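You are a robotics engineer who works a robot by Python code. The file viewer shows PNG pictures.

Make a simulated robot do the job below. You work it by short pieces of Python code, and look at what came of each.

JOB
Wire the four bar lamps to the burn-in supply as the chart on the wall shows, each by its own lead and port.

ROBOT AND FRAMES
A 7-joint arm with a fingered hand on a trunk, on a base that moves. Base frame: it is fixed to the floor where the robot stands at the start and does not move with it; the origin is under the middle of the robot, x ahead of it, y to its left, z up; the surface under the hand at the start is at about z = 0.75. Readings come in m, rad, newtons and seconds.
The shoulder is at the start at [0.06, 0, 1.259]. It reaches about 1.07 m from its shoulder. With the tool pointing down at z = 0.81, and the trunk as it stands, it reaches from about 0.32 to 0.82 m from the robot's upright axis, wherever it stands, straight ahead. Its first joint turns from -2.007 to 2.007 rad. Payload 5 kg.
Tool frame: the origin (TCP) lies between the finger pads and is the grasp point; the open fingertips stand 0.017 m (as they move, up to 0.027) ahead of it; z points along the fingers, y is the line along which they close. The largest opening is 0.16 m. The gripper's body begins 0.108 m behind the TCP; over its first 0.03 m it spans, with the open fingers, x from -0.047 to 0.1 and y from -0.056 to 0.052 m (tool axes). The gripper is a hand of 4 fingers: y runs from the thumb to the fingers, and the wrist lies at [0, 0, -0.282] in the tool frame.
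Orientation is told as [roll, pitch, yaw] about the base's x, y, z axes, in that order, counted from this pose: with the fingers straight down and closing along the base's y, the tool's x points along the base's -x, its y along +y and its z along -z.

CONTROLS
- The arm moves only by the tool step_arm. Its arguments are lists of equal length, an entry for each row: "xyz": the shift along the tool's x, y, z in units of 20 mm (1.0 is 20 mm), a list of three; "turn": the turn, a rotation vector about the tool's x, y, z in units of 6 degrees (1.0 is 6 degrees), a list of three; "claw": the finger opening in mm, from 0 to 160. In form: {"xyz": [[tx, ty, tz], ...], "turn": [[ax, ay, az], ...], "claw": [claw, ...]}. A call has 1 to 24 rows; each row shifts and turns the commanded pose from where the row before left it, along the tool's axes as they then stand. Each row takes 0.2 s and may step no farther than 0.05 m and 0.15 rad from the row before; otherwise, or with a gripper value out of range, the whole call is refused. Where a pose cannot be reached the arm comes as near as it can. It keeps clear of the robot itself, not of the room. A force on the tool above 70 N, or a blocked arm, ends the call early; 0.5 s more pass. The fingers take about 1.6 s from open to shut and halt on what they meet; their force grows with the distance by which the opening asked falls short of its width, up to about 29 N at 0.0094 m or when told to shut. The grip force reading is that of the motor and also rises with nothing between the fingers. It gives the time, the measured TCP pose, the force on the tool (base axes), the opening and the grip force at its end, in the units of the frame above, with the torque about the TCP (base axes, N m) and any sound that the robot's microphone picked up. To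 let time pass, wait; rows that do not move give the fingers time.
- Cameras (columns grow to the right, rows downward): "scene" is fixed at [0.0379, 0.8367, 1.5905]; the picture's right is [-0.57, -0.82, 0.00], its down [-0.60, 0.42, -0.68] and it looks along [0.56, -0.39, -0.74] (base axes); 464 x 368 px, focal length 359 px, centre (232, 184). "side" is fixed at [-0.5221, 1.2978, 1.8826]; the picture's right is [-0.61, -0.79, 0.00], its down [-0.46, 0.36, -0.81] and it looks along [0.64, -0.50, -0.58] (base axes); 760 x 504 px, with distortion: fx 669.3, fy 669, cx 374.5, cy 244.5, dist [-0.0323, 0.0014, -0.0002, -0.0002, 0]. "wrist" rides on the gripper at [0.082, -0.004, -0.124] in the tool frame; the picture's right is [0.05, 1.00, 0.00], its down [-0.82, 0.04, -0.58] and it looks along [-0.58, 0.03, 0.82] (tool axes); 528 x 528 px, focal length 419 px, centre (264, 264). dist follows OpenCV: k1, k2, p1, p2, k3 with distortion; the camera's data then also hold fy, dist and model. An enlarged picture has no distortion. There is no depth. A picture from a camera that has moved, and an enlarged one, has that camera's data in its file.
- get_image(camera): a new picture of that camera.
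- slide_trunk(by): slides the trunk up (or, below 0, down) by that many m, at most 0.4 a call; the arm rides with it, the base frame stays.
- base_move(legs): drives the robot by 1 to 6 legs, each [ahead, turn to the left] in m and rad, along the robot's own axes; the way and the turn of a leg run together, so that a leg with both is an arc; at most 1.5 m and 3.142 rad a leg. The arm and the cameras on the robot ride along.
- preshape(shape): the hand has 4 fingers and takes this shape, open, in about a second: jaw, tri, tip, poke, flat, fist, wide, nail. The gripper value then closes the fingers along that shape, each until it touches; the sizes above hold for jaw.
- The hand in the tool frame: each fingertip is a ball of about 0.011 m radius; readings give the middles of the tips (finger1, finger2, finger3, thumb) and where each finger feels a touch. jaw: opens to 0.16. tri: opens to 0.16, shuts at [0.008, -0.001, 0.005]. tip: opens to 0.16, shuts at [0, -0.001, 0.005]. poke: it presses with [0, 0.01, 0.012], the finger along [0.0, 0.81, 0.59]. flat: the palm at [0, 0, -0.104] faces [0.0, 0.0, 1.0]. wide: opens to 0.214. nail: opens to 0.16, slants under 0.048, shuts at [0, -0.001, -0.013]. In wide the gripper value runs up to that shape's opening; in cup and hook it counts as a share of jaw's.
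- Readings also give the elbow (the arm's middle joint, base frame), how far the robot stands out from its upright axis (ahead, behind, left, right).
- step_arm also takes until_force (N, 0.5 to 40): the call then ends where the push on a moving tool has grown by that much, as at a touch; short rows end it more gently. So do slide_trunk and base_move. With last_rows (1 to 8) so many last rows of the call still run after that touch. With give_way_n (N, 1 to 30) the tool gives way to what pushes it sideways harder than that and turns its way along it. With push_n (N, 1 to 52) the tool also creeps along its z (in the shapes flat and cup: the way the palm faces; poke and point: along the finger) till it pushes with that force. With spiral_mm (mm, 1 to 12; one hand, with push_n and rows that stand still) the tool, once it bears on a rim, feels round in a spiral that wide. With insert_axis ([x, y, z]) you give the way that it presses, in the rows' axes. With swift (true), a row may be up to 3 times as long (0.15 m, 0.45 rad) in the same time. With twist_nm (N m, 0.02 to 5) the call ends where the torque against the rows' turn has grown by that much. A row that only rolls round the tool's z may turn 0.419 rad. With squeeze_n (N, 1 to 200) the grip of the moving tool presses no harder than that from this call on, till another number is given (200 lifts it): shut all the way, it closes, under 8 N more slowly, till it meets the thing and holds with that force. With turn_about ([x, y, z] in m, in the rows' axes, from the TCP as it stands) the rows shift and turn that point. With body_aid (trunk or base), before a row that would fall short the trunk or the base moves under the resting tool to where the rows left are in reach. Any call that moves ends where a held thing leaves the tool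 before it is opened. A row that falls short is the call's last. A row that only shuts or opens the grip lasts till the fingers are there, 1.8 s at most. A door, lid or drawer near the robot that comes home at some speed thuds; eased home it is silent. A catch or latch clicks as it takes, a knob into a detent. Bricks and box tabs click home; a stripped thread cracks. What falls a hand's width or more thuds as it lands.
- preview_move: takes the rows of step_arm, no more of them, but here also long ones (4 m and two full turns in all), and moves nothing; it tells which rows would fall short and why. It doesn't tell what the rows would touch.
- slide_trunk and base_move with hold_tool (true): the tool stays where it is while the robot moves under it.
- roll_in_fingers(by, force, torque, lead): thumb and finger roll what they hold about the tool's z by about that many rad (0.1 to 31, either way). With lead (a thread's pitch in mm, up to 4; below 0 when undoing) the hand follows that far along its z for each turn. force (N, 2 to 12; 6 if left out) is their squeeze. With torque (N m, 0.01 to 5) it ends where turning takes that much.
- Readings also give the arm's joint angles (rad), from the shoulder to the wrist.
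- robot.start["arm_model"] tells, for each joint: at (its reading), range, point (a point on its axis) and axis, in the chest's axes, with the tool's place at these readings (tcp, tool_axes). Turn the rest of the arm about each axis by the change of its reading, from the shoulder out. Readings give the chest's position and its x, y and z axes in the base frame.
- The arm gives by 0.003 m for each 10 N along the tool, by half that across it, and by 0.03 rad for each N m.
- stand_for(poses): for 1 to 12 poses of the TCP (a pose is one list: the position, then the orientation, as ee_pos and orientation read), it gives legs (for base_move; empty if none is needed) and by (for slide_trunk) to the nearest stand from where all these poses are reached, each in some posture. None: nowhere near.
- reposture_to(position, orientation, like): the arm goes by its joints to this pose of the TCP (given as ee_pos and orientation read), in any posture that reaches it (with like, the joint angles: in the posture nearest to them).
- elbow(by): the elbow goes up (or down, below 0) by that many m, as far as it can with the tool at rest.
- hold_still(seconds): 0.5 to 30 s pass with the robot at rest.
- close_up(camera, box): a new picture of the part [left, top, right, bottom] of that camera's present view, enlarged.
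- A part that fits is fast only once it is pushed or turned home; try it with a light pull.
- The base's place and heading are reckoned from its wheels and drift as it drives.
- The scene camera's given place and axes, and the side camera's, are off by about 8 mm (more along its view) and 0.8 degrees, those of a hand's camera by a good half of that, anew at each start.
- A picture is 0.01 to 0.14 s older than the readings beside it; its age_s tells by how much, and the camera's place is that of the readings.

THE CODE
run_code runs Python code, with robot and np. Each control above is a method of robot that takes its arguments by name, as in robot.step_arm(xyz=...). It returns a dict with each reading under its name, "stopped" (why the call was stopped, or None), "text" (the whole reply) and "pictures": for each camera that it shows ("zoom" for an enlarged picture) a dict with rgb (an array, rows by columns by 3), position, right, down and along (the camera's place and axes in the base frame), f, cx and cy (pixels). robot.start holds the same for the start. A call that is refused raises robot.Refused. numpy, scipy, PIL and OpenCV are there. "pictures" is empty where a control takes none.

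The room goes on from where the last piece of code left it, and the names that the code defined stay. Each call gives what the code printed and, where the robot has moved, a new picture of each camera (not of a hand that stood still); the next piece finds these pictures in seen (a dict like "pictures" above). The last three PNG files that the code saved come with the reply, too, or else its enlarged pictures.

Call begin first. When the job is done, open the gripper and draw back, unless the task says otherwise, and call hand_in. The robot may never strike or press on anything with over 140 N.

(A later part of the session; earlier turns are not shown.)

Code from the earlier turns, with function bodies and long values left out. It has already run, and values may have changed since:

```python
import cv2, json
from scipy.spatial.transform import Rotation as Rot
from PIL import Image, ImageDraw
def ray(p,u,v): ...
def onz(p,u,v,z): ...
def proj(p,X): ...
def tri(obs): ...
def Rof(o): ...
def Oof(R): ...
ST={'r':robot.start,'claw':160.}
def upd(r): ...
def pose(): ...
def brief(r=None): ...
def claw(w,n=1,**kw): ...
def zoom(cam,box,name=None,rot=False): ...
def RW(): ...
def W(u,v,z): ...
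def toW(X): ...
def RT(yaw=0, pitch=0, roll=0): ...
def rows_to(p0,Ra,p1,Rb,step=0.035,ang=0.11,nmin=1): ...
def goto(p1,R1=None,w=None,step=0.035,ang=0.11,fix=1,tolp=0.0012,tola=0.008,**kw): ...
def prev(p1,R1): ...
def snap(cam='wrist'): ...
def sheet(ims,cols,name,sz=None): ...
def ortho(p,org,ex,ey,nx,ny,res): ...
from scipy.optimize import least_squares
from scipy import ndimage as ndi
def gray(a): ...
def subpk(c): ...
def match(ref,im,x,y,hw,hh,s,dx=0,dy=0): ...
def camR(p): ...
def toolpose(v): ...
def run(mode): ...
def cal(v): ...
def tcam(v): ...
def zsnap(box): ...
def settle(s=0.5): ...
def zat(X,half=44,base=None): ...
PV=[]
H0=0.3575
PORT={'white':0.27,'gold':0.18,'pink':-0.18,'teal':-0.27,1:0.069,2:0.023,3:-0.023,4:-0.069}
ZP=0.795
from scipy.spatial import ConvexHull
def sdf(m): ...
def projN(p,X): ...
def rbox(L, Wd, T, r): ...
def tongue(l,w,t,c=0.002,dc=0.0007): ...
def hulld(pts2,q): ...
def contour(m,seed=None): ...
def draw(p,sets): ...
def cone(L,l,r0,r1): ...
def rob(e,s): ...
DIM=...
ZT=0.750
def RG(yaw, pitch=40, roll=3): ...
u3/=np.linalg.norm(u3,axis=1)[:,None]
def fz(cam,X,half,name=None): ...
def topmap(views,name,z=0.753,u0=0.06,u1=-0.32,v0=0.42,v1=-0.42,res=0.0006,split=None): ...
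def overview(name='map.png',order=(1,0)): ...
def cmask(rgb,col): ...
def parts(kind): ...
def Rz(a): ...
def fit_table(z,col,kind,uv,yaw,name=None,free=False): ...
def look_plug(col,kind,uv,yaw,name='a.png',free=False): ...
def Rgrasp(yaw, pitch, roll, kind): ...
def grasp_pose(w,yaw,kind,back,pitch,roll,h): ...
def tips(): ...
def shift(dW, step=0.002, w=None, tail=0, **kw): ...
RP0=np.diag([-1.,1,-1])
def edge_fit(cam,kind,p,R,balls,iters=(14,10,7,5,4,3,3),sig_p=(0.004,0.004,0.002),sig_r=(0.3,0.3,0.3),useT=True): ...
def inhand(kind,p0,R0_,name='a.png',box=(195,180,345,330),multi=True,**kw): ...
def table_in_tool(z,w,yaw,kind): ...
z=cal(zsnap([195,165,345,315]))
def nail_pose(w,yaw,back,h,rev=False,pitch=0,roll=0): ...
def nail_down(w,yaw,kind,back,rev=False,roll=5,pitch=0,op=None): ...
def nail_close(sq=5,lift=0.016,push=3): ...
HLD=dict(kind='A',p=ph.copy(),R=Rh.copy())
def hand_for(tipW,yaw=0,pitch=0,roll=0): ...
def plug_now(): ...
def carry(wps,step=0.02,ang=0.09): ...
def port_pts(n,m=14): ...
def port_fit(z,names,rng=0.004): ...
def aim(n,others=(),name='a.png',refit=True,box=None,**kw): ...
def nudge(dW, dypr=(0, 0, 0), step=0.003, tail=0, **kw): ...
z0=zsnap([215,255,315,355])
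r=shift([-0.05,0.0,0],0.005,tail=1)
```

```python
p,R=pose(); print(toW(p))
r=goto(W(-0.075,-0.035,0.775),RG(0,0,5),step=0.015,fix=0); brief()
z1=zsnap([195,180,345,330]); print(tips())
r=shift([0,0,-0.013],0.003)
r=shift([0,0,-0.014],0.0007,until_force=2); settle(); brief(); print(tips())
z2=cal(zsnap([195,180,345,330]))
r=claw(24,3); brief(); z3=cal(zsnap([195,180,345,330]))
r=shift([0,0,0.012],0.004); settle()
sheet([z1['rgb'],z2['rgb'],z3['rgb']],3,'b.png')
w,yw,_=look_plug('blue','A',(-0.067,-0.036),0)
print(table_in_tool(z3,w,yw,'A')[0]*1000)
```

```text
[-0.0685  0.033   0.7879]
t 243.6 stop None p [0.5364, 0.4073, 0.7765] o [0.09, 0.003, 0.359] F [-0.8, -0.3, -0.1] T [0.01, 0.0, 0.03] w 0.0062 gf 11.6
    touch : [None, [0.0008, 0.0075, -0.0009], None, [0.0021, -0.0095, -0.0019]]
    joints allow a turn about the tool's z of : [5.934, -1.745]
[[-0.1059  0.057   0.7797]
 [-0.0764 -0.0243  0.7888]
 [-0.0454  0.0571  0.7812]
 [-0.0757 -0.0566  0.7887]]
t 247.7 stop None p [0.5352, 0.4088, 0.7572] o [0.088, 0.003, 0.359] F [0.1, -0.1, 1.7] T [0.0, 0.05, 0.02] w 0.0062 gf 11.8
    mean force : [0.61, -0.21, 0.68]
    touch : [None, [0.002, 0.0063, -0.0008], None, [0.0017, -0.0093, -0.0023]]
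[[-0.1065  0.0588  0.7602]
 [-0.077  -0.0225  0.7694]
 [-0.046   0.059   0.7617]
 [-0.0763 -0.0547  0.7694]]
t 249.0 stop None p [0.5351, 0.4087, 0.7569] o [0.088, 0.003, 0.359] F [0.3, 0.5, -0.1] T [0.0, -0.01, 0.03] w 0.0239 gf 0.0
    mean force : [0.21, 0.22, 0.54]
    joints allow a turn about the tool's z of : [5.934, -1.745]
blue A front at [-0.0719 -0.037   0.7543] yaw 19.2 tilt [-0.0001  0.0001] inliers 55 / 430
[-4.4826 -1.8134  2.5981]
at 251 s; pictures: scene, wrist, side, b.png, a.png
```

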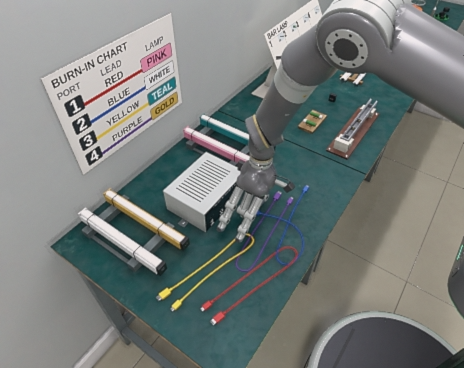

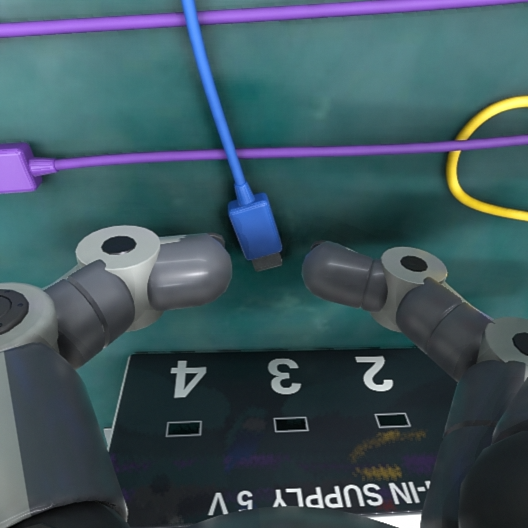

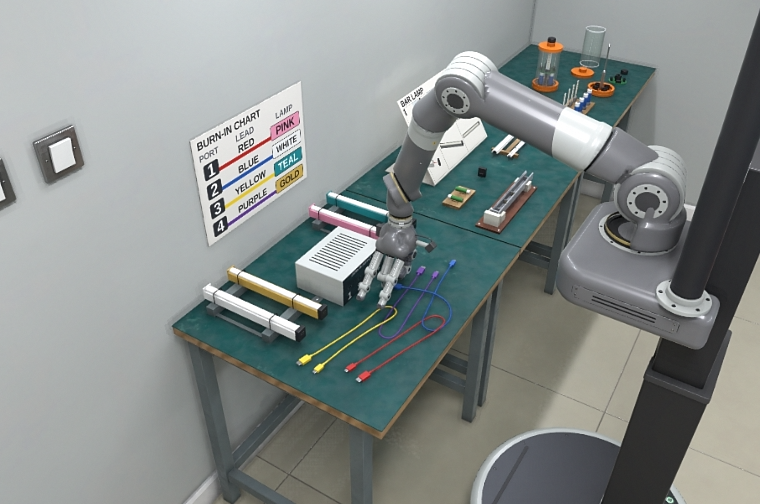

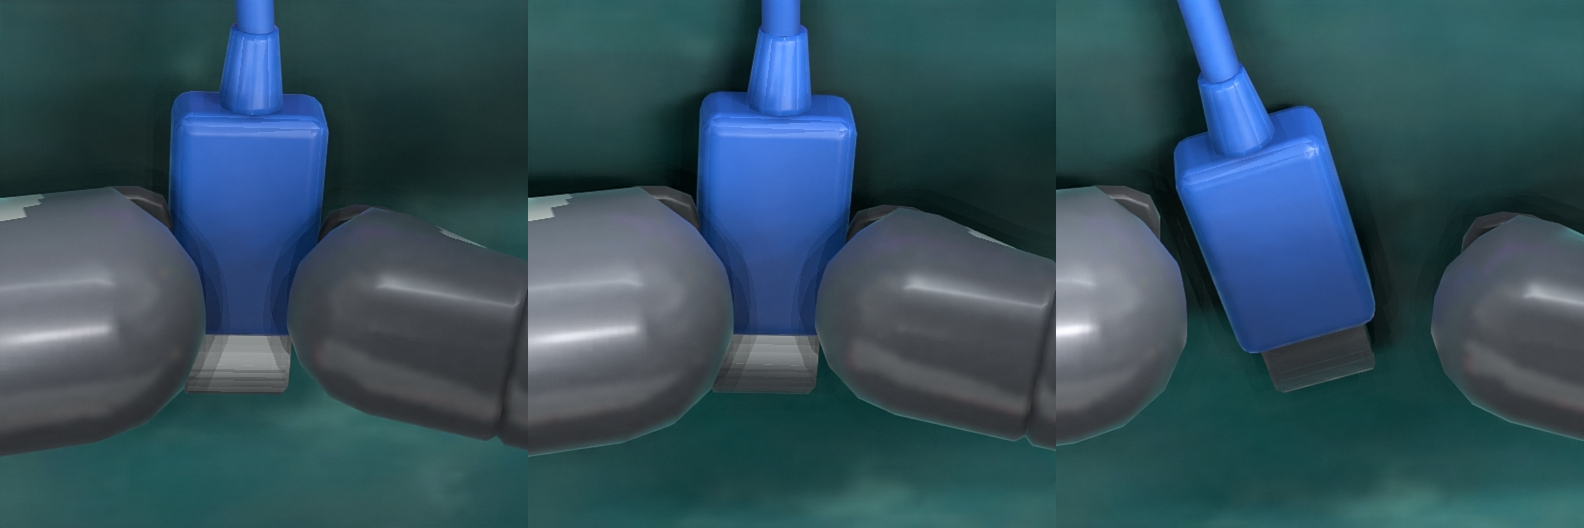

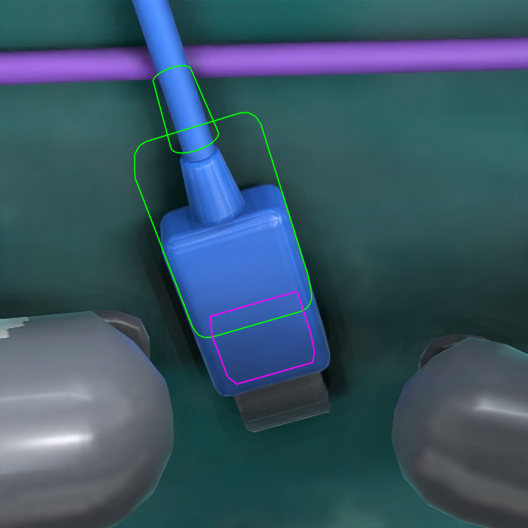

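```python
def fit_table(z,col,kind,uv,yaw,name=None,free=False):
    B,K,T=parts(kind); zc=ZT+DIM[kind]['T']/2; L=DIM[kind]['L']
    p0=W(uv[0],uv[1],zc); y0=H0+np.radians(yaw)
    sc=z['f']/np.linalg.norm(p0-z['position'])/1000
    m=cmask(z['rgb'],col); k=int(8*sc)|1
    core=cv2.morphologyEx(ndi.binary_fill_holes(m).astype(np.uint8),cv2.MORPH_OPEN,cv2.getStructuringElement(cv2.MORPH_ELLIPSE,(k,k)))
    lab,n=ndi.label(core); seed=projN(z,p0+Rz(y0)@[-L/2,0,0])
    cs=[np.array(ndi.center_of_mass(lab==i+1))[::-1] for i in range(n)]; i=int(np.argmin([np.linalg.norm(c-seed) for c in cs]))
    cen=onz(z,*cs[i],zc); c=contour(m,cs[i]); dist=ndi.distance_transform_edt(lab!=i+1)
    c=c[dist[c[:,1].astype(int),c[:,0].astype(int)]<7*sc]
    def PR(x): return np.array([x[0],x[1],zc+x[3]]),Rot.from_euler('ZYX',[x[2],x[4],x[5]]).as_matrix()
    def f(x,fs):
        p,R=PR(x); e=np.minimum(hulld(projN(z,B@R.T+p),c),hulld(projN(z,K@R.T+p),c))/sc
        return np.r_[rob(e,fs)/fs,x[3]/(0.001 if free else 1e-5),x[4:6]/(0.1 if free else 1e-4)]
    best=None
    for dy in (-25,0,25):
        y=y0+np.radians(dy); x0=np.r_[cen[:2]+L/2*np.array([np.cos(y),np.sin(y)]),y,0,0,0]
        for fs in (1.5,0.6,0.25): s=least_squares(f,x0,args=(fs,),x_scale=[.001,.001,.03,.001,.03,.03]); x0=s.x
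        if best is None or s.cost<best.cost: best=s
    p,R=PR(best.x); im=draw(z,[(B@R.T+p,(0,255,0)),(K@R.T+p,(0,255,0)),(T@R.T+p,(255,0,255))])
    if name: Image.fromarray(im).save(name)
    w=toW(p); yw=np.degrees(best.x[2]-H0); print(col,kind,'front at',w,'yaw %.1f'%yw,'tilt',np.degrees(best.x[4:6]),'inliers',int((abs(best.fun[:-3])<0.8).sum()),'/',len(c))
    return w,yw,im
w,yw,_=look_plug('blue','A',(-0.063,-0.036),17,'c.png')
print(table_in_tool(z3,w,yw,'A')[0]*1000)
nail_down(w,yw,'A',0.021,roll=5); zg=cal(zsnap([195,180,345,330])); print('plug in tool before closing',table_in_tool(zg,w,yw,'A')[0]*1000)
r=claw(ST['claw'],3,push_n=3); r=claw(0,3,push_n=3,squeeze_n=5); brief(); za=zsnap([195,180,345,330])
r=shift([0,0,0.004],0.002,tail=1); brief(); zb=zsnap([195,180,345,330])
r=shift([0,0,0.008],0.002,tail=1); brief(); zc_=zsnap([195,180,345,330])
r=claw(0,8,squeeze_n=200); brief(); zd=zsnap([195,180,345,330])
sheet([zg['rgb'],za['rgb'],zb['rgb'],zc_['rgb'],zd['rgb']],3,'b.png')
ph,Rh=inhand('A',[-0.021,-0.002,-0.002],RP0,name='a.png',sig_p=(0.004,0.004,0.002))
```

```text
blue A front at [-0.0627 -0.0339  0.7543] yaw 19.2 tilt [0.0001 0.0002] inliers 189 / 252
[-13.6938   1.3098   2.8459]
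t 257.8 stop None p [0.5303, 0.4031, 0.7509] o [0.088, -0.005, 0.698] F [0.2, -1.2, 1.9] T [-0.03, -0.04, -0.03] w 0.0245 gf 0.0
    mean force : [-0.18, -0.72, 1.62]
    touch : [None, None, None, [-0.0001, -0.0253, -0.002]]
plug in tool before closing [-20.7075  -0.8563  -3.5995]
t 260.2 stop None p [0.5302, 0.4045, 0.7498] o [0.09, -0.005, 0.698] F [0.4, 0.7, 3.1] T [0.08, 0.04, -0.01] w 0.0114 gf 4.9
    mean force : [-0.02, -0.45, 1.89]
    touch : [None, [0.001, 0.0062, -0.0087], None, [-0.0003, -0.0128, -0.0071]]
    joints allow a turn about the tool's z of : [6.283, -1.396]
t 261.1 stop None p [0.5286, 0.4032, 0.7528] o [0.092, -0.004, 0.698] F [-0.1, 0.3, 0.1] T [0.03, 0.0, -0.02] w 0.011 gf 4.9
    touch : [None, [0.0003, 0.0065, -0.0093], None, [0.0, -0.01, -0.0112]]
    joints allow a turn about the tool's z of : [6.283, -1.396]
t 262.1 stop None p [0.5288, 0.4035, 0.7595] o [0.09, -0.006, 0.697] F [0.5, 1.6, 0.8] T [0.04, -0.03, -0.05] w 0.011 gf 4.6
    touch : [None, [0.0006, 0.0065, -0.0092], None, [0.0002, -0.0088, -0.0107]]
    joints allow a turn about the tool's z of : [6.283, -1.396]
t 263.8 stop None p [0.5288, 0.4036, 0.7593] o [0.09, -0.006, 0.697] F [-0.3, -0.6, -0.2] T [-0.01, -0.02, 0.01] w 0.0072 gf 29.0
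    mean force : [0.16, 0.18, -0.07]
    touch : [None, [0.0001, 0.0057, -0.0054], None, [0.0001, -0.0103, -0.0068]]
    joints allow a turn about the tool's z of : [6.283, -1.396]
in hand: front [-15.1206  -2.1069  -9.106 ] tip [-24.0352  -2.1487  -7.8697] yaw,pitch(down+),roll(left up+) [-0.2689  7.8955 -2.0039] cost 0.21 sd [0.482  0.0624 0.5477] [0.5103 0.4661 0.116 ]
at 264 s; pictures: scene, wrist, side, c.png, b.png, a.png
```

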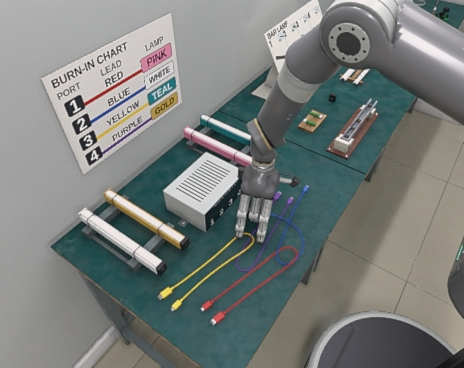

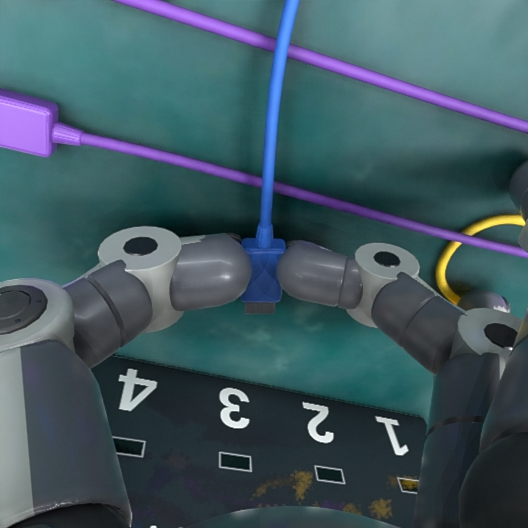

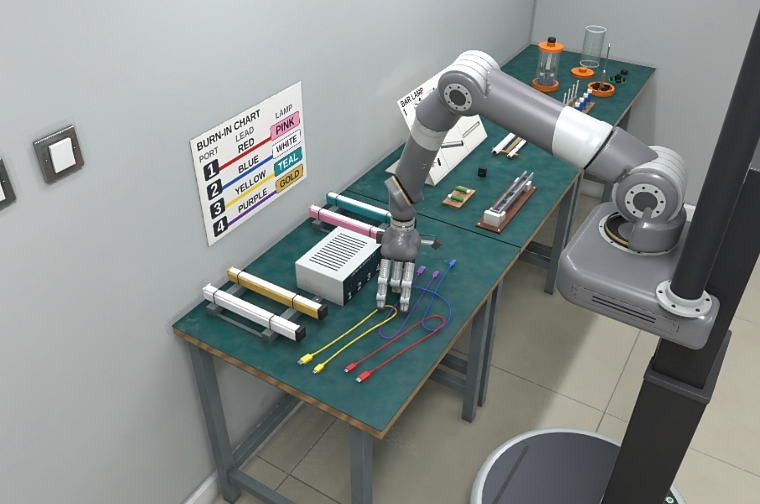

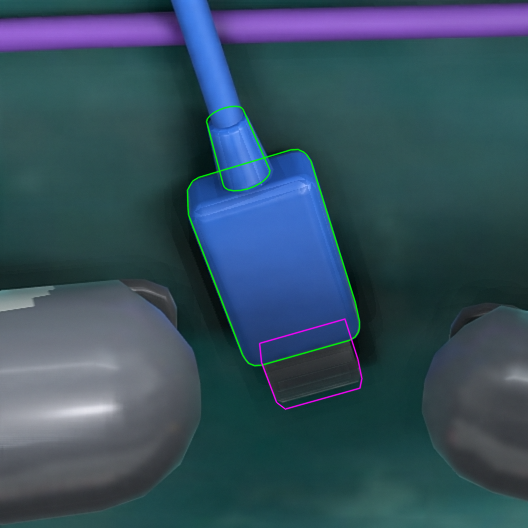

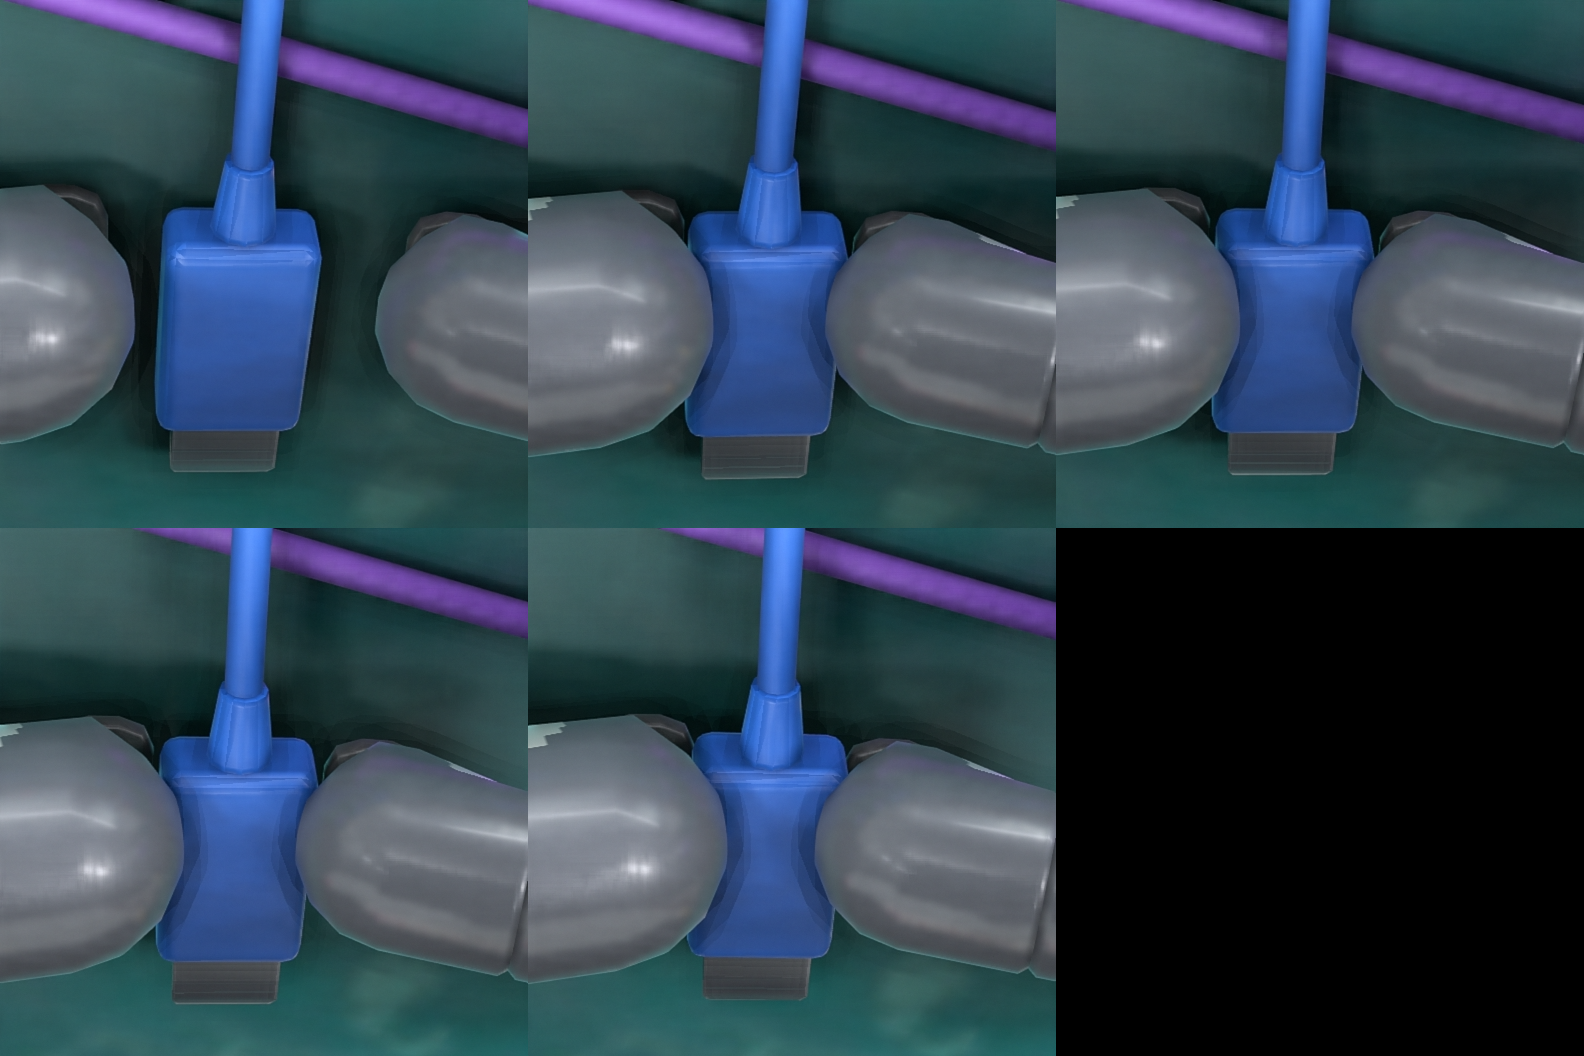

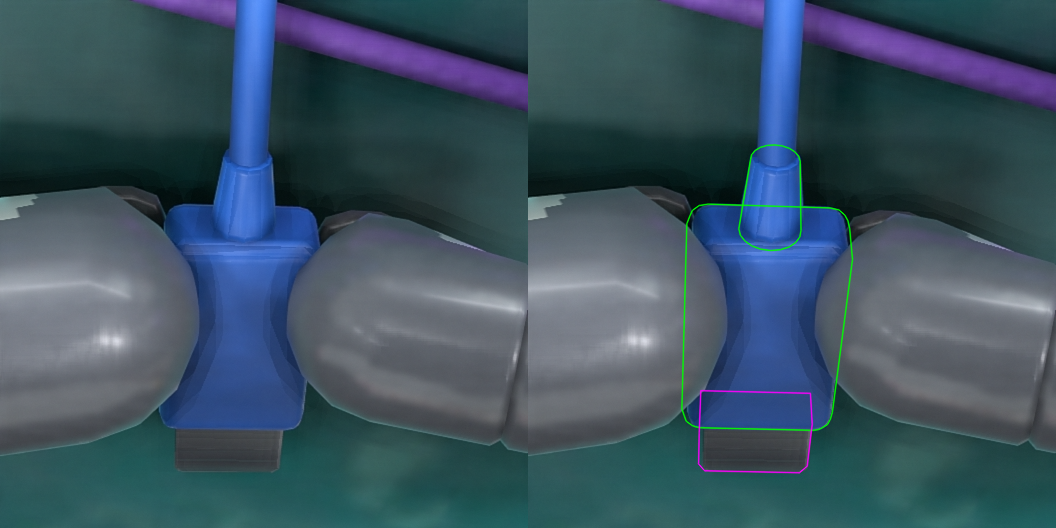

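```python
SH={'A':np.array([26,16,8.5,2,9,12,4.5,2,0.7,8,3,2.3])/1000,'C':np.array([22,13,7,2,6.8,8.3,2.6,2,0.6,8,3,2.3])/1000}
def partsS(s): return {'B':rbox(*s[:4]),'K':cone(s[0],*s[9:12]),'T':tongue(*s[4:9])}
def parts(kind): d=partsS(SH[kind]); return d['B'],d['K'],d['T']
def prep(cam):
    if 'lab' not in cam: cam['lab']=cv2.GaussianBlur(cv2.cvtColor(cam['rgb'].astype(np.float32)/255,cv2.COLOR_RGB2LAB),(0,0),0.8)*np.array([2.55,1.2,1.2],np.float32)
    return cam['lab']
def corresp(cam,PP,p,R,balls,s):
    img=prep(cam); N=img.shape[0]; P2={k:projN(cam,X@R.T+p) for k,X in PP.items()}
    rear=(R.T@(cam['position']-p))[0]<-0.012; rec=[]
    for k,X in PP.items():
        q=P2[k]; hv=ConvexHull(q).vertices
        for a,b in zip(hv,np.roll(hv,-1)):
            d=q[b]-q[a]; L=np.linalg.norm(d)
            if L<2 or (k=='K' and abs(X[a,0]-X[b,0])<0.004): continue
            n=np.array([d[1],-d[0]])/L; m=max(1,int(L/3))
            for t in (np.arange(m)+0.5)/m: rec.append(('BKT'.index(k),a,b,t,*n,*(q[a]+d*t)))
    rec=np.array(rec); ks=rec[:,0]; NN=rec[:,4:6]; q=rec[:,6:8]
    ok=(q.min(1)>s+3)&(q.max(1)<N-s-3)
    for c,r in balls: ok&=hulld(projN(cam,c+r*u3),q)>s*0.5+2
    dB,dK,dT=[hulld(P2[k],q) for k in 'BKT']
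    if rear: ok&=~((ks==0)&(dK<5))&~((ks==2)&(dB<3))&~((ks==1)&(dB<3))
    else: ok&=~((ks==0)&((dT<3)|(dK<0)&False))&~((ks==1)&(dB<3))&~((ks==2)&(dB<3))
    rec=rec[ok]; NN=rec[:,4:6]; q=rec[:,6:8]
    ts=np.arange(-s-1.5,s+1.51,0.25); S_=q[:,None]+NN[:,None]*ts[None,:,None]-0.5
    pr=cv2.remap(img,S_[...,0].astype(np.float32),S_[...,1].astype(np.float32),cv2.INTER_CUBIC)
    g=np.linalg.norm(pr[:,8:]-pr[:,:-8],axis=2); tt=ts[4:-4]
    gi=np.argmax(g*np.exp(-(tt/(1.6*s))**2),1); gm=g[np.arange(len(g)),gi]
    inner=(gi>0)&(gi<len(tt)-1)
    return rec,q+NN*tt[gi][:,None],np.clip((gm-2)/5,0,1)*inner
def pts3(PP,rec):
    allX=np.vstack([PP[k] for k in 'BKT']); off=np.array([0,len(PP['B']),len(PP['B'])+len(PP['K'])])[rec[:,0].astype(int)]
    a=allX[off+rec[:,1].astype(int)]; b=allX[off+rec[:,2].astype(int)]; return a+(b-a)*rec[:,3:4]
def calib_shape(kind,data):
    s0=SH[kind].copy(); sh=s0.copy(); P_=[(p.copy(),R.copy()) for _,p,R in data]
    for s in (10,7,5,4,3,3,2.5):
        Cs=[corresp(c,partsS(sh),p,R,[],s) for (c,_,_),(p,R) in zip(data,P_)]
        def f(x):
            PP=partsS(sh+x[:12]); out=[(sh+x[:12]-s0)/0.0005]
            for i,((c,_,_),(p,R),(rec,tgt,wg)) in enumerate(zip(data,P_,Cs)):
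                d=x[12+3*i:15+3*i]; pn=p+[d[0],d[1],0]; pn[2]=ZT+(sh[2]+x[2])/2
                e=((projN(c,pts3(PP,rec)@(Rz(d[2])@R).T+pn)-tgt)*rec[:,4:6]).sum(1); out.append(wg*rob(e,max(0.7,s/4))/1.5)
            return np.concatenate(out)
        so=least_squares(f,np.zeros(12+3*len(data)),x_scale=np.r_[[.001]*12,[.001,.001,.03]*len(data)]); sh=sh+so.x[:12]
        for i in range(len(data)):
            d=so.x[12+3*i:15+3*i]; p,R=P_[i]; p=p+[d[0],d[1],0]; p[2]=ZT+sh[2]/2; P_[i]=(p,Rz(d[2])@R)
    PP=partsS(sh); print(kind,sh*1000)
    return sh,[draw(c,[(PP[k]@R.T+p,(0,255,0) if k!='T' else (255,0,255)) for k in 'BKT']) for (c,_,_),(p,R) in zip(data,P_)]
def tabdata(z,col,kind,uv,yaw):
    w_,y_,_=fit_table(z,col,kind,uv,yaw); return (z,W(*w_),Rz(H0+np.radians(y_)))
dA=[tabdata(PV[i][1],'purple','A',(-0.097,-0.143),-84) for i in range(3)]+[tabdata(zg,'blue','A',w,yw),tabdata(z,'blue','A',(-0.2024,-0.2418),-86)]
dC=[tabdata(PV[i][2],'purple','C',(-0.138,-0.148),-84) for i in range(3)]
shA,imA=calib_shape('A',dA); shC,imC=calib_shape('C',dC)
sheet(imA+imC,3,'a.png')
```

```text
purple A front at [-0.0972 -0.1444  0.7543] yaw -84.4 tilt [ 0. -0.] inliers 256 / 316
purple A front at [-0.0981 -0.1442  0.7543] yaw -84.5 tilt [-0. -0.] inliers 260 / 277
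purple A front at [-0.096  -0.1443  0.7543] yaw -84.6 tilt [0. 0.] inliers 146 / 200
blue A front at [-0.0623 -0.035   0.7543] yaw 18.1 tilt [ 0.     -0.0001] inliers 231 / 299
blue A front at [-0.2024 -0.2419  0.7543] yaw -86.0 tilt [-0.0001  0.    ] inliers 242 / 288
purple C front at [-0.1386 -0.1486  0.7535] yaw -83.9 tilt [-0.0001  0.0001] inliers 215 / 315
purple C front at [-0.1397 -0.1486  0.7535] yaw -84.6 tilt [ 0.0001 -0.0001] inliers 241 / 263
purple C front at [-0.1376 -0.1483  0.7535] yaw -84.4 tilt [ 0.0001 -0.    ] inliers 111 / 183
A [25.8816 16.0222  8.7047  1.9799  9.0981 12.0508  4.2803  1.8272  2.124   8.0064  3.4124  2.3515]
C [21.8927 12.9632  7.9016  1.9732  6.4066  7.7576  1.9931  1.9425  0.5146  8.0055  3.419   2.3409]
at 264 s; pictures: a.png
```

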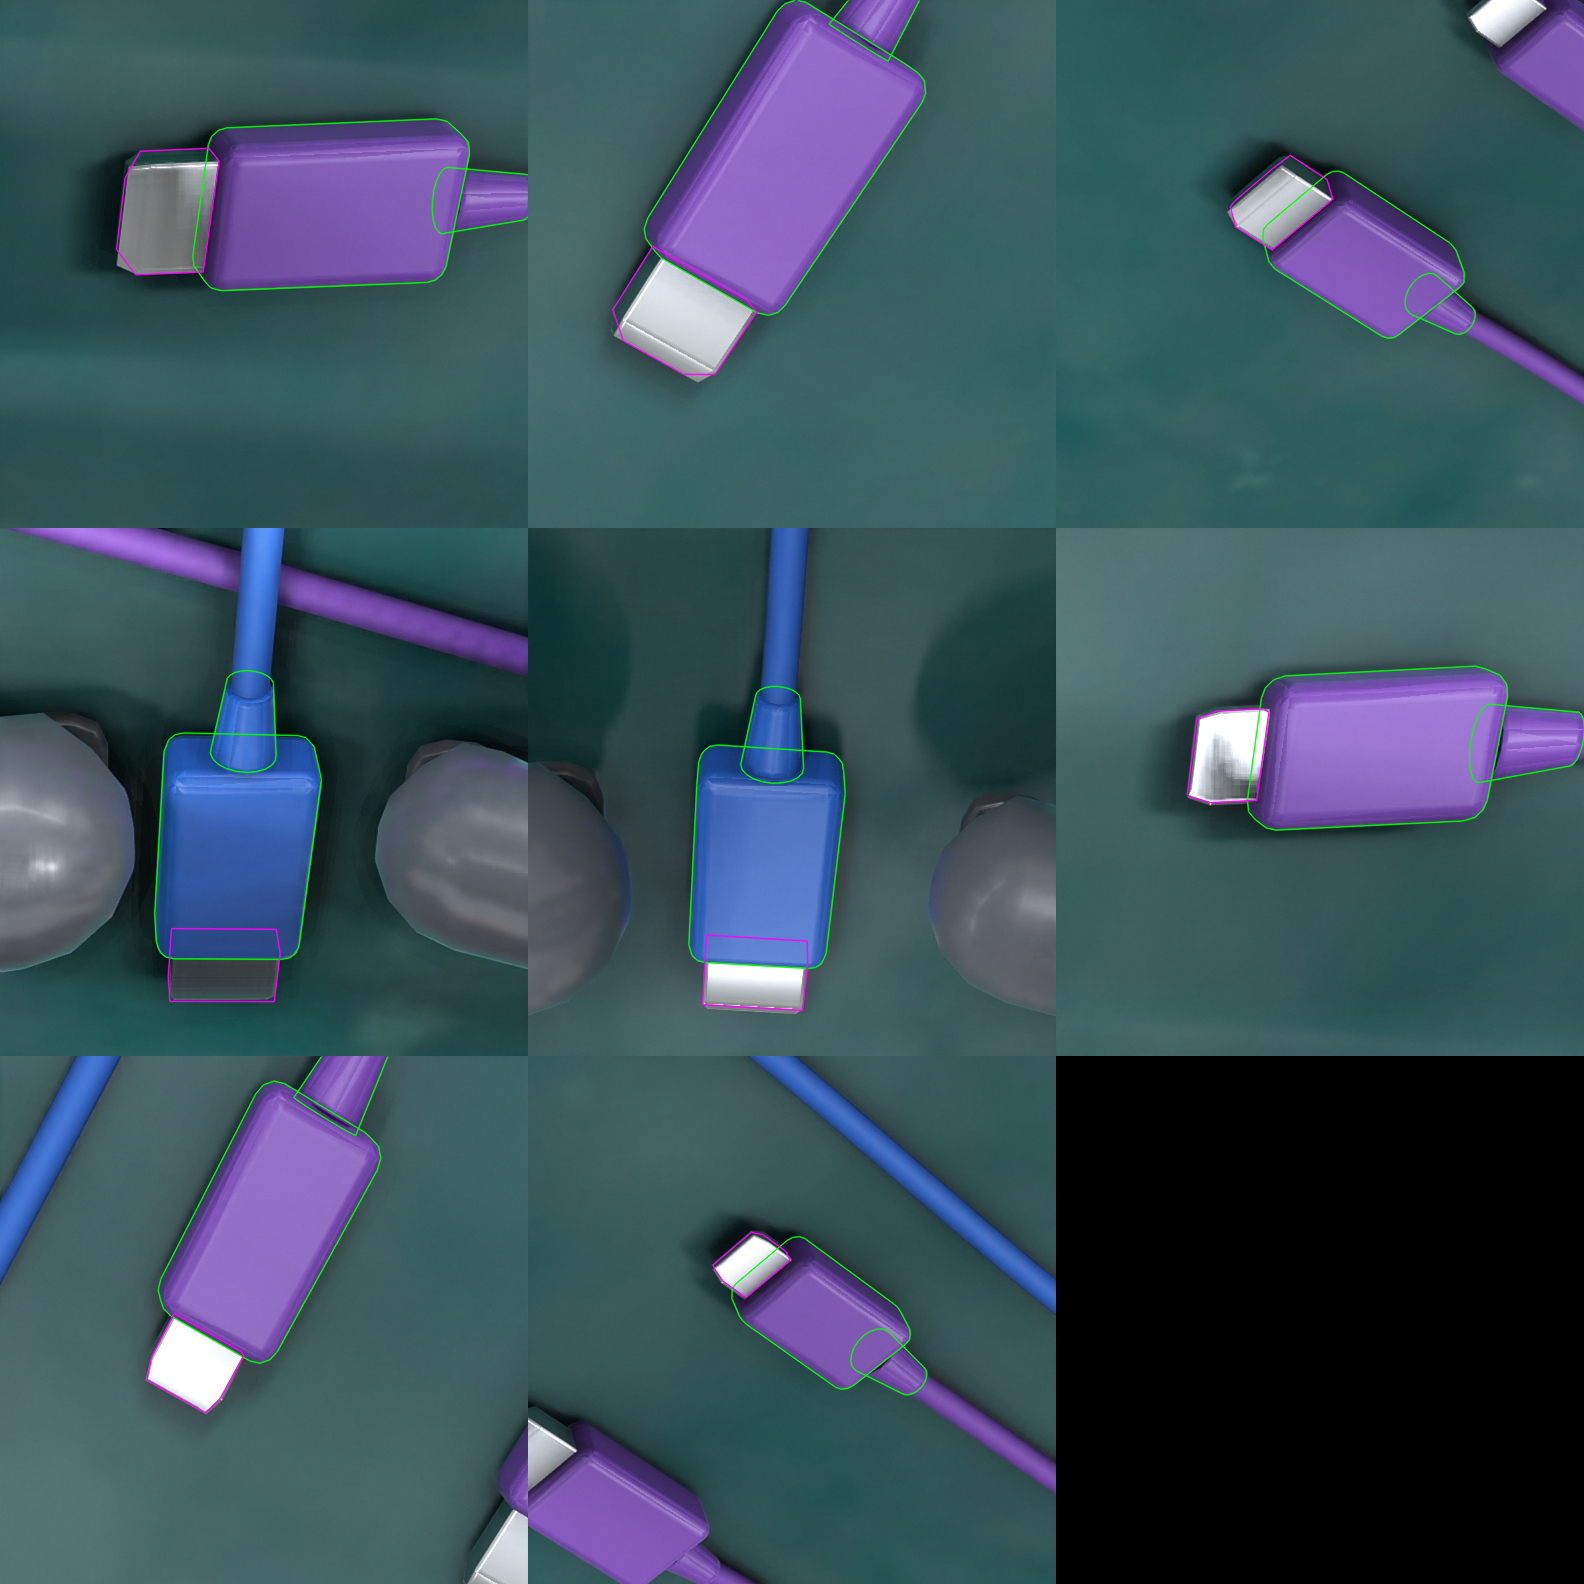

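```python
SH={'A':np.array([25.9,16.0,8.75,2,9.0,12,4.4,2,0.9,8,3.41,2.35])/1000,'C':np.array([21.9,12.97,7.9,2,6.5,8.2,2.5,2,0.7,8,3.41,2.35])/1000}
DIM['A'].update(T=0.0088,tl=0.009); DIM['C'].update(T=0.0079,tl=0.0065)
def edge_fit(cam,kind,p,R,balls,iters=(14,10,7,5,4,3,2.5,2),sig_p=(0.004,0.004,0.002),sig_r=(0.3,0.15,0.3),zprior=None):
    PP=partsS(SH[kind]); pp,Rp=p.copy(),R.copy()
    if zprior is not None: pp[2]=zprior
    for s in iters:
        rec,tgt,wg=corresp(cam,PP,p,R,balls,s); X3=pts3(PP,rec); wg=wg*np.array([1,0.7,0.8])[rec[:,0].astype(int)]
        def f(x):
            Rn=R@Rot.from_rotvec(x[3:]).as_matrix(); pn=p+x[:3]
            e=((projN(cam,X3@Rn.T+pn)-tgt)*rec[:,4:6]).sum(1)
            return np.r_[wg*rob(e,max(0.7,s/3.5))/max(1.2,s/3),(pn-pp)/np.array(sig_p),Rot.from_matrix(Rp.T@Rn).as_rotvec()/np.array(sig_r)]
        so=least_squares(f,np.zeros(6),x_scale=[.001]*3+[.03]*3); p=p+so.x[:3]; R=R@Rot.from_rotvec(so.x[3:]).as_matrix()
    e=((projN(cam,X3@R.T+p)-tgt)*rec[:,4:6]).sum(1)
    cost=1-float(np.mean((wg>0.3)*np.exp(-e**2)))
    im=draw(cam,[(PP[k]@R.T+p,(0,255,0) if k!='T' else (255,0,255)) for k in 'BKT'])
    return p,R,im,cost,np.sqrt(np.diag(np.linalg.inv(so.jac.T@so.jac)))
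def inhand(kind,p0,R0_,name='a.png',box=(195,180,345,330),multi=True,z=None,**kw):
    z=tcam(z if z is not None else zsnap(box)); ft=np.array(ST['r']['fingertips'])
    balls=[(ft[1],0.0112),(ft[3],0.0132),(ft[1]+[0,-0.002,0.007],0.0055),(ft[3]+[0,0.003,0.008],0.006),(ft[1]+[0,0.012,-0.002],0.011),(ft[3]+[0,-0.012,-0.002],0.013)]
    res_=[]
    for dr in ((0,-10,10) if multi else (0,)):
        for dx in ((0,-0.002,0.002) if multi else (0,)):
            res_.append(edge_fit(z,kind,np.array(p0)+[dx,0,0],R0_@Rot.from_euler('x',dr,degrees=True).as_matrix(),balls,**kw))
    p,R,im,c,sd=min(res_,key=lambda t:t[3])
    ang=Rot.from_matrix(HLD.get('RP',RP0).T@R).as_euler('ZYX',degrees=True); tip=p+R@[DIM[kind]['tl'],0,0]
    print('in hand: front',np.round(p*1000,1),'tip',np.round(tip*1000,1),'y,p(down+),r(left up+)',np.round(ang,1),'cost %.2f'%c,'sdz %.2f'%(sd[2]*1000))
    if name: sheet([z['rgb'],im],2,name)
    ST['im']=im
    return p,R
ims=[]
for zz in (zg['raw'],za,zb,zc_,zd):
    ph,Rh=inhand('A',[-0.021,-0.002,-0.003],RP0,name=None,z=zz); ims.append(ST['im'])
sheet(ims,3,'a.png')
```

```text
in hand: front [-18.   -2.3  -6.1] tip [-27.   -2.5  -5.2] y,p(down+),r(left up+) [-1.2  5.6 -4.6] cost 0.17 sdz 0.30
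in hand: front [-17.8  -2.1  -7.3] tip [-26.8  -2.1  -6.5] y,p(down+),r(left up+) [-0.1  4.9 -4.8] cost 0.18 sdz 0.30
in hand: front [-17.8  -2.2  -6.7] tip [-26.8  -2.3  -5.9] y,p(down+),r(left up+) [-0.2  5.2 -3.6] cost 0.18 sdz 0.30
in hand: front [-16.3  -2.4  -8.4] tip [-25.3  -2.4  -7.3] y,p(down+),r(left up+) [-0.3  6.9 -3.5] cost 0.25 sdz 0.35
in hand: front [-17.  -2.  -7.] tip [-25.9  -2.   -6.1] y,p(down+),r(left up+) [-0.2  5.9 -2.5] cost 0.23 sdz 0.32
at 264 s; pictures: a.png
```

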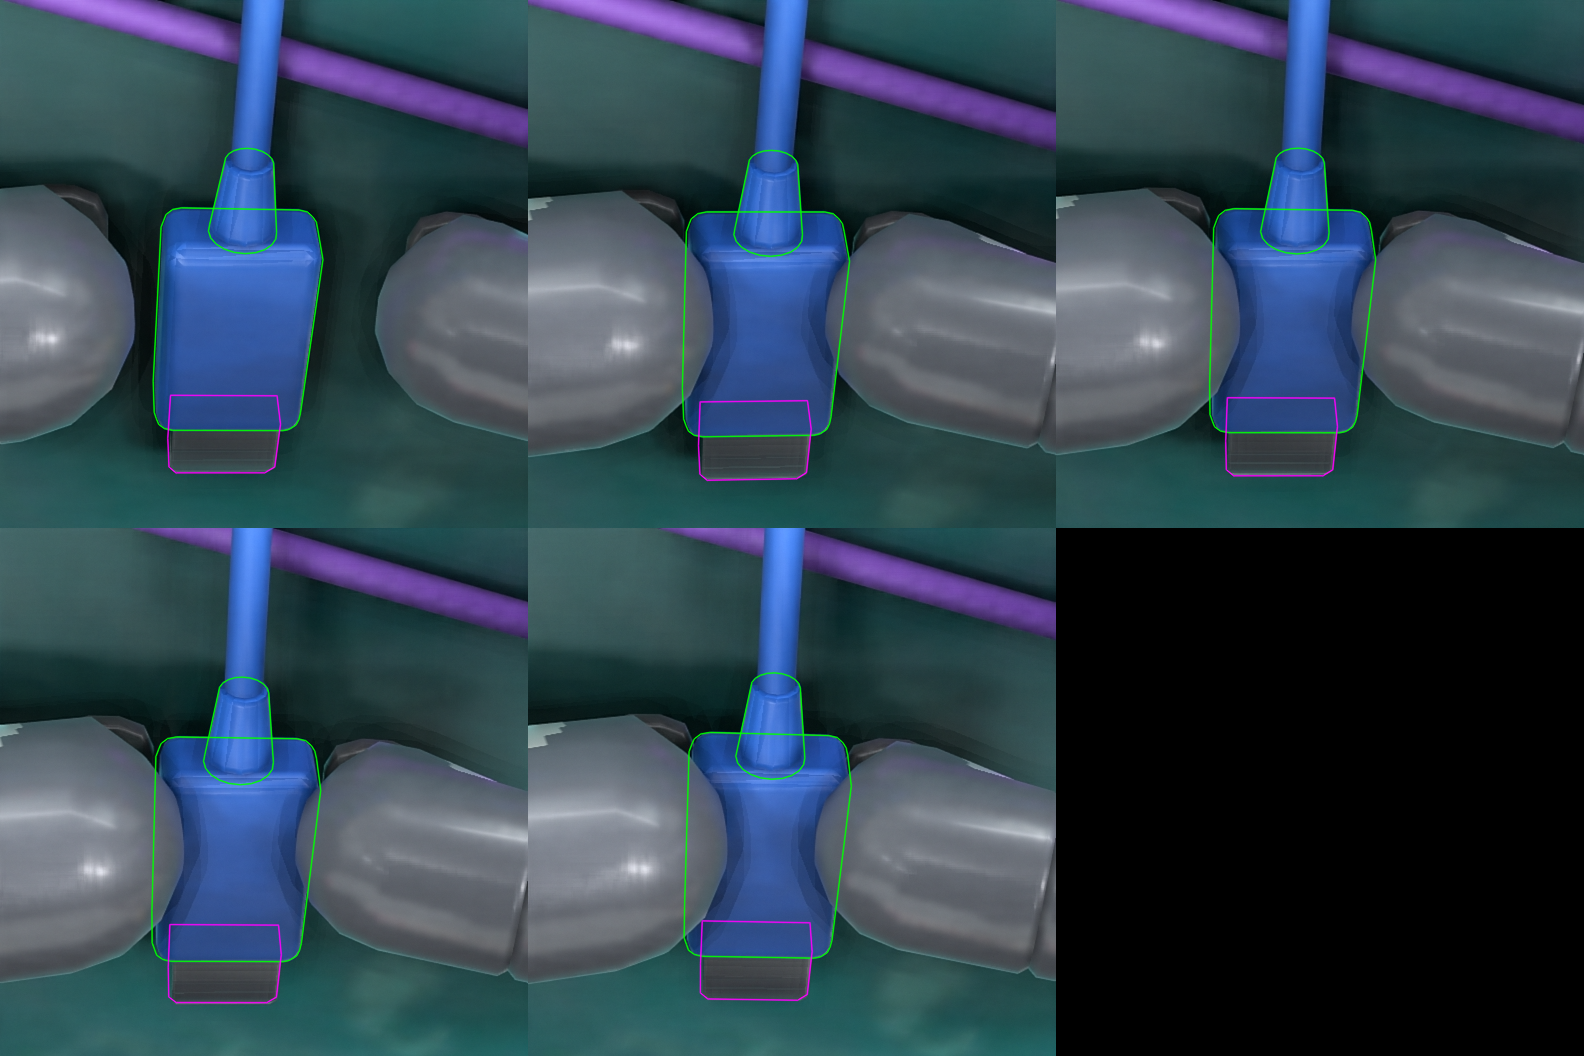

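```python
def tongue2(l,w_,t,c,dy,dz): return np.array([[xx,sy*(w_/2-k*dy),sz*(t/2-k*dz)] for xx,k in((0,0),(l-c,0),(l,1)) for sy in(-1,1) for sz in(-1,1)])
def partsS(s): return {'B':rbox(*s[:4]),'K':cone(s[0],0.008,*s[10:12]),'T':tongue2(*s[4:10])}
SH={'A':np.array([25.9,16.0,8.75,2,8.8,12,4.4,2,0.7,1.0,3.41,2.35])/1000,'C':np.array([21.9,12.97,7.9,2,6.4,8.2,2.5,2,0.7,0.7,3.41,2.35])/1000}
shA,imA=calib_shape('A',dA[:3]+dA[4:]); shC,imC=calib_shape('C',dC)
big=lambda im,b: cv2.resize(im[b[1]:b[1]+176,b[0]:b[0]+176],(528,528),interpolation=cv2.INTER_CUBIC)
sheet([big(imA[0],(90,120)),big(imA[1],(70,230)),big(imA[2],(150,130)),big(imA[3],(140,350)),big(dA[3][0]['rgb'],(135,350)),big(dA[1][0]['rgb'],(70,230))],3,'a.png')
SH['A']=shA
for zz in (zg['raw'],za,zd,dA[4][0]['raw']): ph,Rh=inhand('A',[-0.021,-0.002,-0.003],RP0,name=None,z=zz)
```

```text
A [25.8748 15.9336  8.8309  1.9393  9.0114 12.0407  4.3351  1.984   0.6607  3.1003  3.4054  2.3581]
C [21.874  12.9543  7.9512  1.9754  6.3664  7.7143  2.2138  1.8676  0.4815  1.2567  3.4237  2.3393]
in hand: front [-19.2  -2.2  -4.8] tip [-28.2  -2.4  -4.2] y,p(down+),r(left up+) [-1.2  3.8 -5. ] cost 0.04 sdz 0.25
in hand: front [-19.2  -2.   -5.9] tip [-28.1  -2.   -5.4] y,p(down+),r(left up+) [-0.   3.  -4.9] cost 0.09 sdz 0.25
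in hand: front [-18.6  -1.8  -5.3] tip [-27.5  -1.8  -4.7] y,p(down+),r(left up+) [-0.1  3.9 -2.6] cost 0.11 sdz 0.26
in hand: front [-22.2  -0.9  -1.9] tip [-31.2  -0.6  -2.5] y,p(down+),r(left up+) [ 2.  -3.6  2.1] cost 0.56 sdz 0.50
at 264 s; pictures: a.png
```

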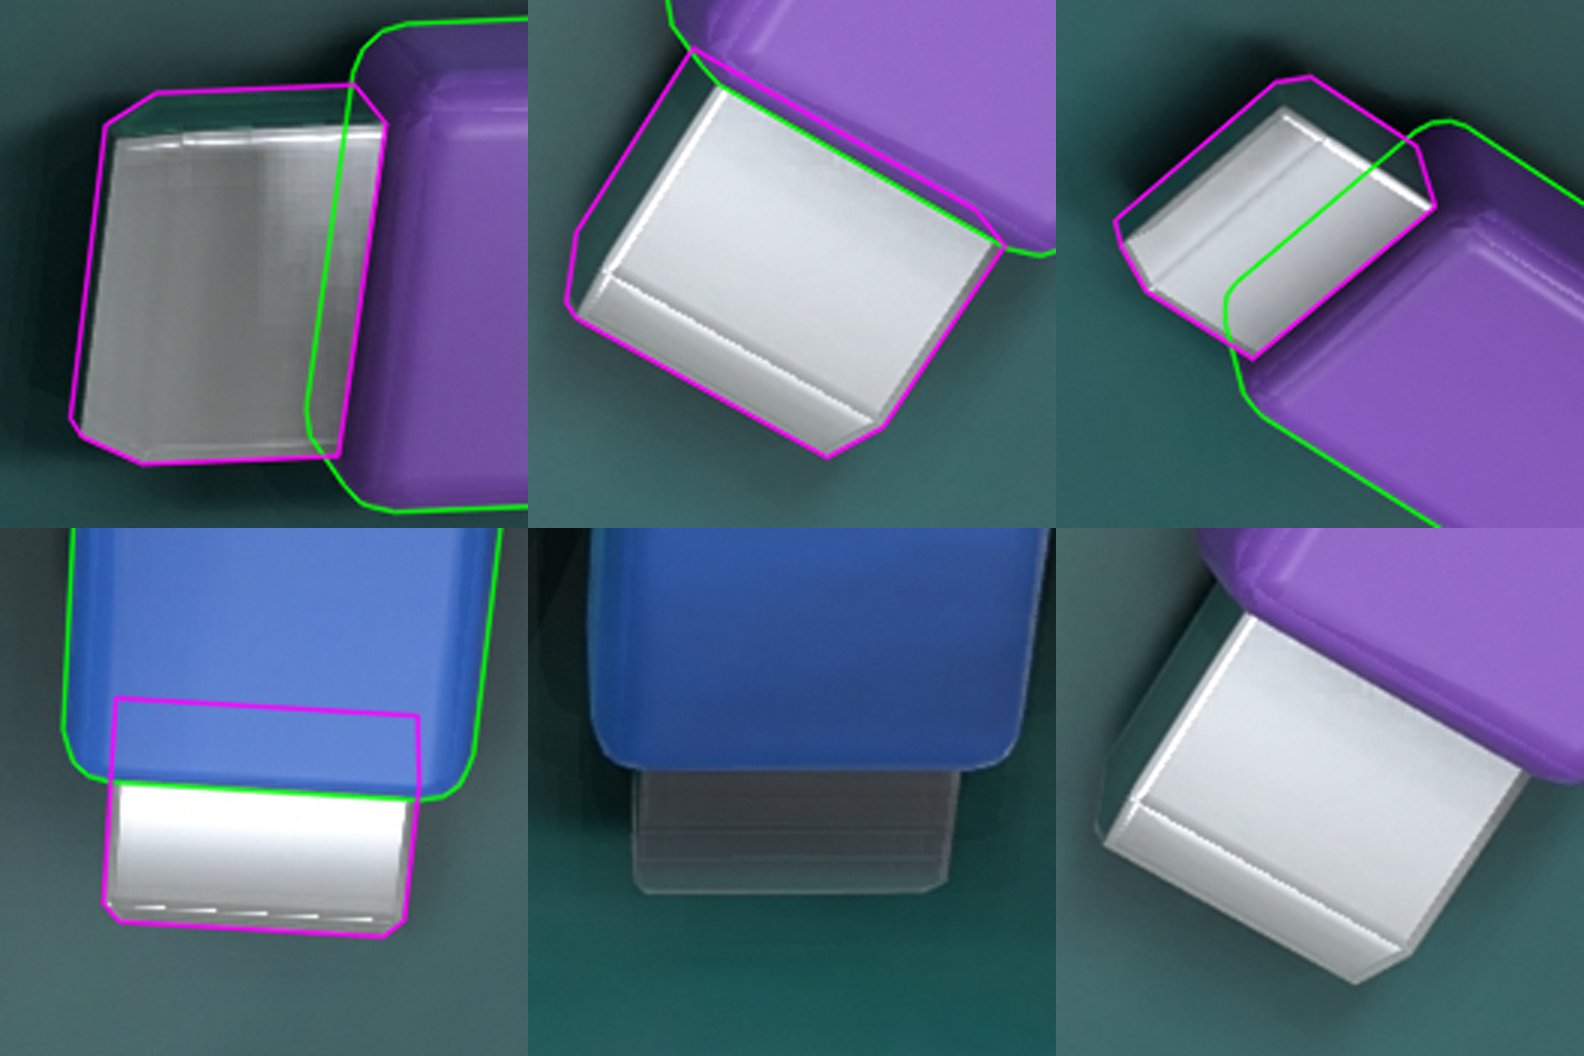

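```python
SH['A']=np.array([25.87,15.95,8.83,1.95,9.01,12.04,4.34,1.98,0.66,1.24,3.405,2.358])/1000
SH['C']=np.array([21.87,12.95,7.95,1.97,6.4,8.2,2.5,1.9,0.65,0.7,3.41,2.35])/1000; DIM['C']['tl']=0.0064
ph,Rh=inhand('A',[-0.019,-0.002,-0.005],RP0,name=None); HLD.update(kind='A',p=ph,R=Rh)
ok=carry([((-0.05,-0.028,0.785),17),((-0.025,0.018,0.797),9)],step=0.012)
def aim(n,others=(),name='a.png',refit=True,box=(215,255,315,355),**kw):
    settle(); kind=HLD['kind']
    if refit: HLD['p'],HLD['R']=inhand(kind,HLD['p'],HLD['R'],name=None,multi=False,**kw); left=ST['im']
    z=cal(zsnap(box)); d,s=port_fit(z,[n]+list(others))
    tp=z['tpm']-RW()@d; tR=z['tRm']
    tip=toW(tp+tR@(HLD['p']+HLD['R']@[DIM[kind]['tl'],0,0])); e=Rot.from_matrix(RW().T@tR@HLD['R']).as_euler('ZYX',degrees=True)
    err=tip-[0,PORT[n],ZP]
    print('port shift',np.round(d*1000,1),'score %.1f'%s,'TIP rel. port (mm)',np.round(err*1000,1),'ypr',np.round(e,1))
    im=z['rgb'].copy()
    for m in [n]+list(others):
        for q in projN(z,port_pts(m)+RW()@d): cv2.circle(im,(int(q[0]),int(q[1])),1,(255,0,0),-1)
    sheet([left,im] if refit else [im],2 if refit else 1,name)
    return err,e
err,e=aim(2,box=(200,270,320,390))
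def axis(yaw): return np.array([np.cos(np.radians(yaw)),np.sin(np.radians(yaw)),0])
r=nudge(-0.005*axis(9)-err,np.array([9,0,0])-e,tail=2); brief(); print(tips())
err,e=aim(2,name='b.png'); brief()
```

```text
in hand: front [-18.5  -1.8  -5.4] tip [-27.5  -1.8  -4.8] y,p(down+),r(left up+) [-0.1  3.9 -2.6] cost 0.12 sdz 0.27
(array([-0.0488, -0.0302,  0.7861]), array([16.8827,  0.4086,  0.0247])) F [0.2, 0.9, -0.2] w 0.0072 28.8 [-0.115  1.084 -0.227  1.691  0.569  0.483 -2.648]
(array([-0.0252,  0.0223,  0.7963]), array([ 9.1973, -0.1643, -0.0903])) F [0.4, 0.4, 0.3] w 0.0072 28.6 [-0.269  1.096 -0.298  1.642  0.616  0.538 -2.443]
in hand: front [-18.9  -1.8  -4.9] tip [-27.9  -1.8  -4.4] y,p(down+),r(left up+) [-0.1  3.3 -2.3] cost 0.15 sdz 0.28
port shift [ 0.1  0.2 -0. ] score 52.8 TIP rel. port (mm) [-24.7  -1.7   0.7] ypr [ 9.2 -0.7  0.2]
t 268.4 stop None p [0.5545, 0.4753, 0.7909] o [0.04, -0.06, 0.509] F [-0.9, -0.4, 0.5] T [0.0, 0.0, -0.02] w 0.0072 gf 28.7
    mean force : [0.14, 0.01, -0.2]
    touch : [None, [-0.0004, 0.0059, -0.0057], None, [0.0003, -0.009, -0.0062]]
    joints allow a turn about the tool's z of : [5.934, -1.745]
[[-0.0791  0.1088  0.7892]
 [-0.0378  0.0336  0.8029]
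 [-0.0191  0.1177  0.7931]
 [-0.0322  0.0005  0.8034]]
in hand: front [-18.9  -1.8  -5. ] tip [-27.9  -1.9  -4.5] y,p(down+),r(left up+) [-0.1  3.1 -2.8] cost 0.12 sdz 0.26
port shift [0.1 0.5 0.9] score 50.7 TIP rel. port (mm) [-6.6 -2.   1. ] ypr [ 8.7 -0.4 -0.5]
t 268.9 stop None p [0.5545, 0.4753, 0.791] o [0.04, -0.06, 0.509] F [0.0, 0.3, 0.3] T [0.0, -0.01, 0.0] w 0.0072 gf 28.9
    mean force : [0.37, 0.34, -0.22]
    touch : [None, [-0.0003, 0.0057, -0.0059], None, [0.0, -0.0106, -0.0055]]
at 269 s; pictures: scene, wrist, side, a.png, b.png
```

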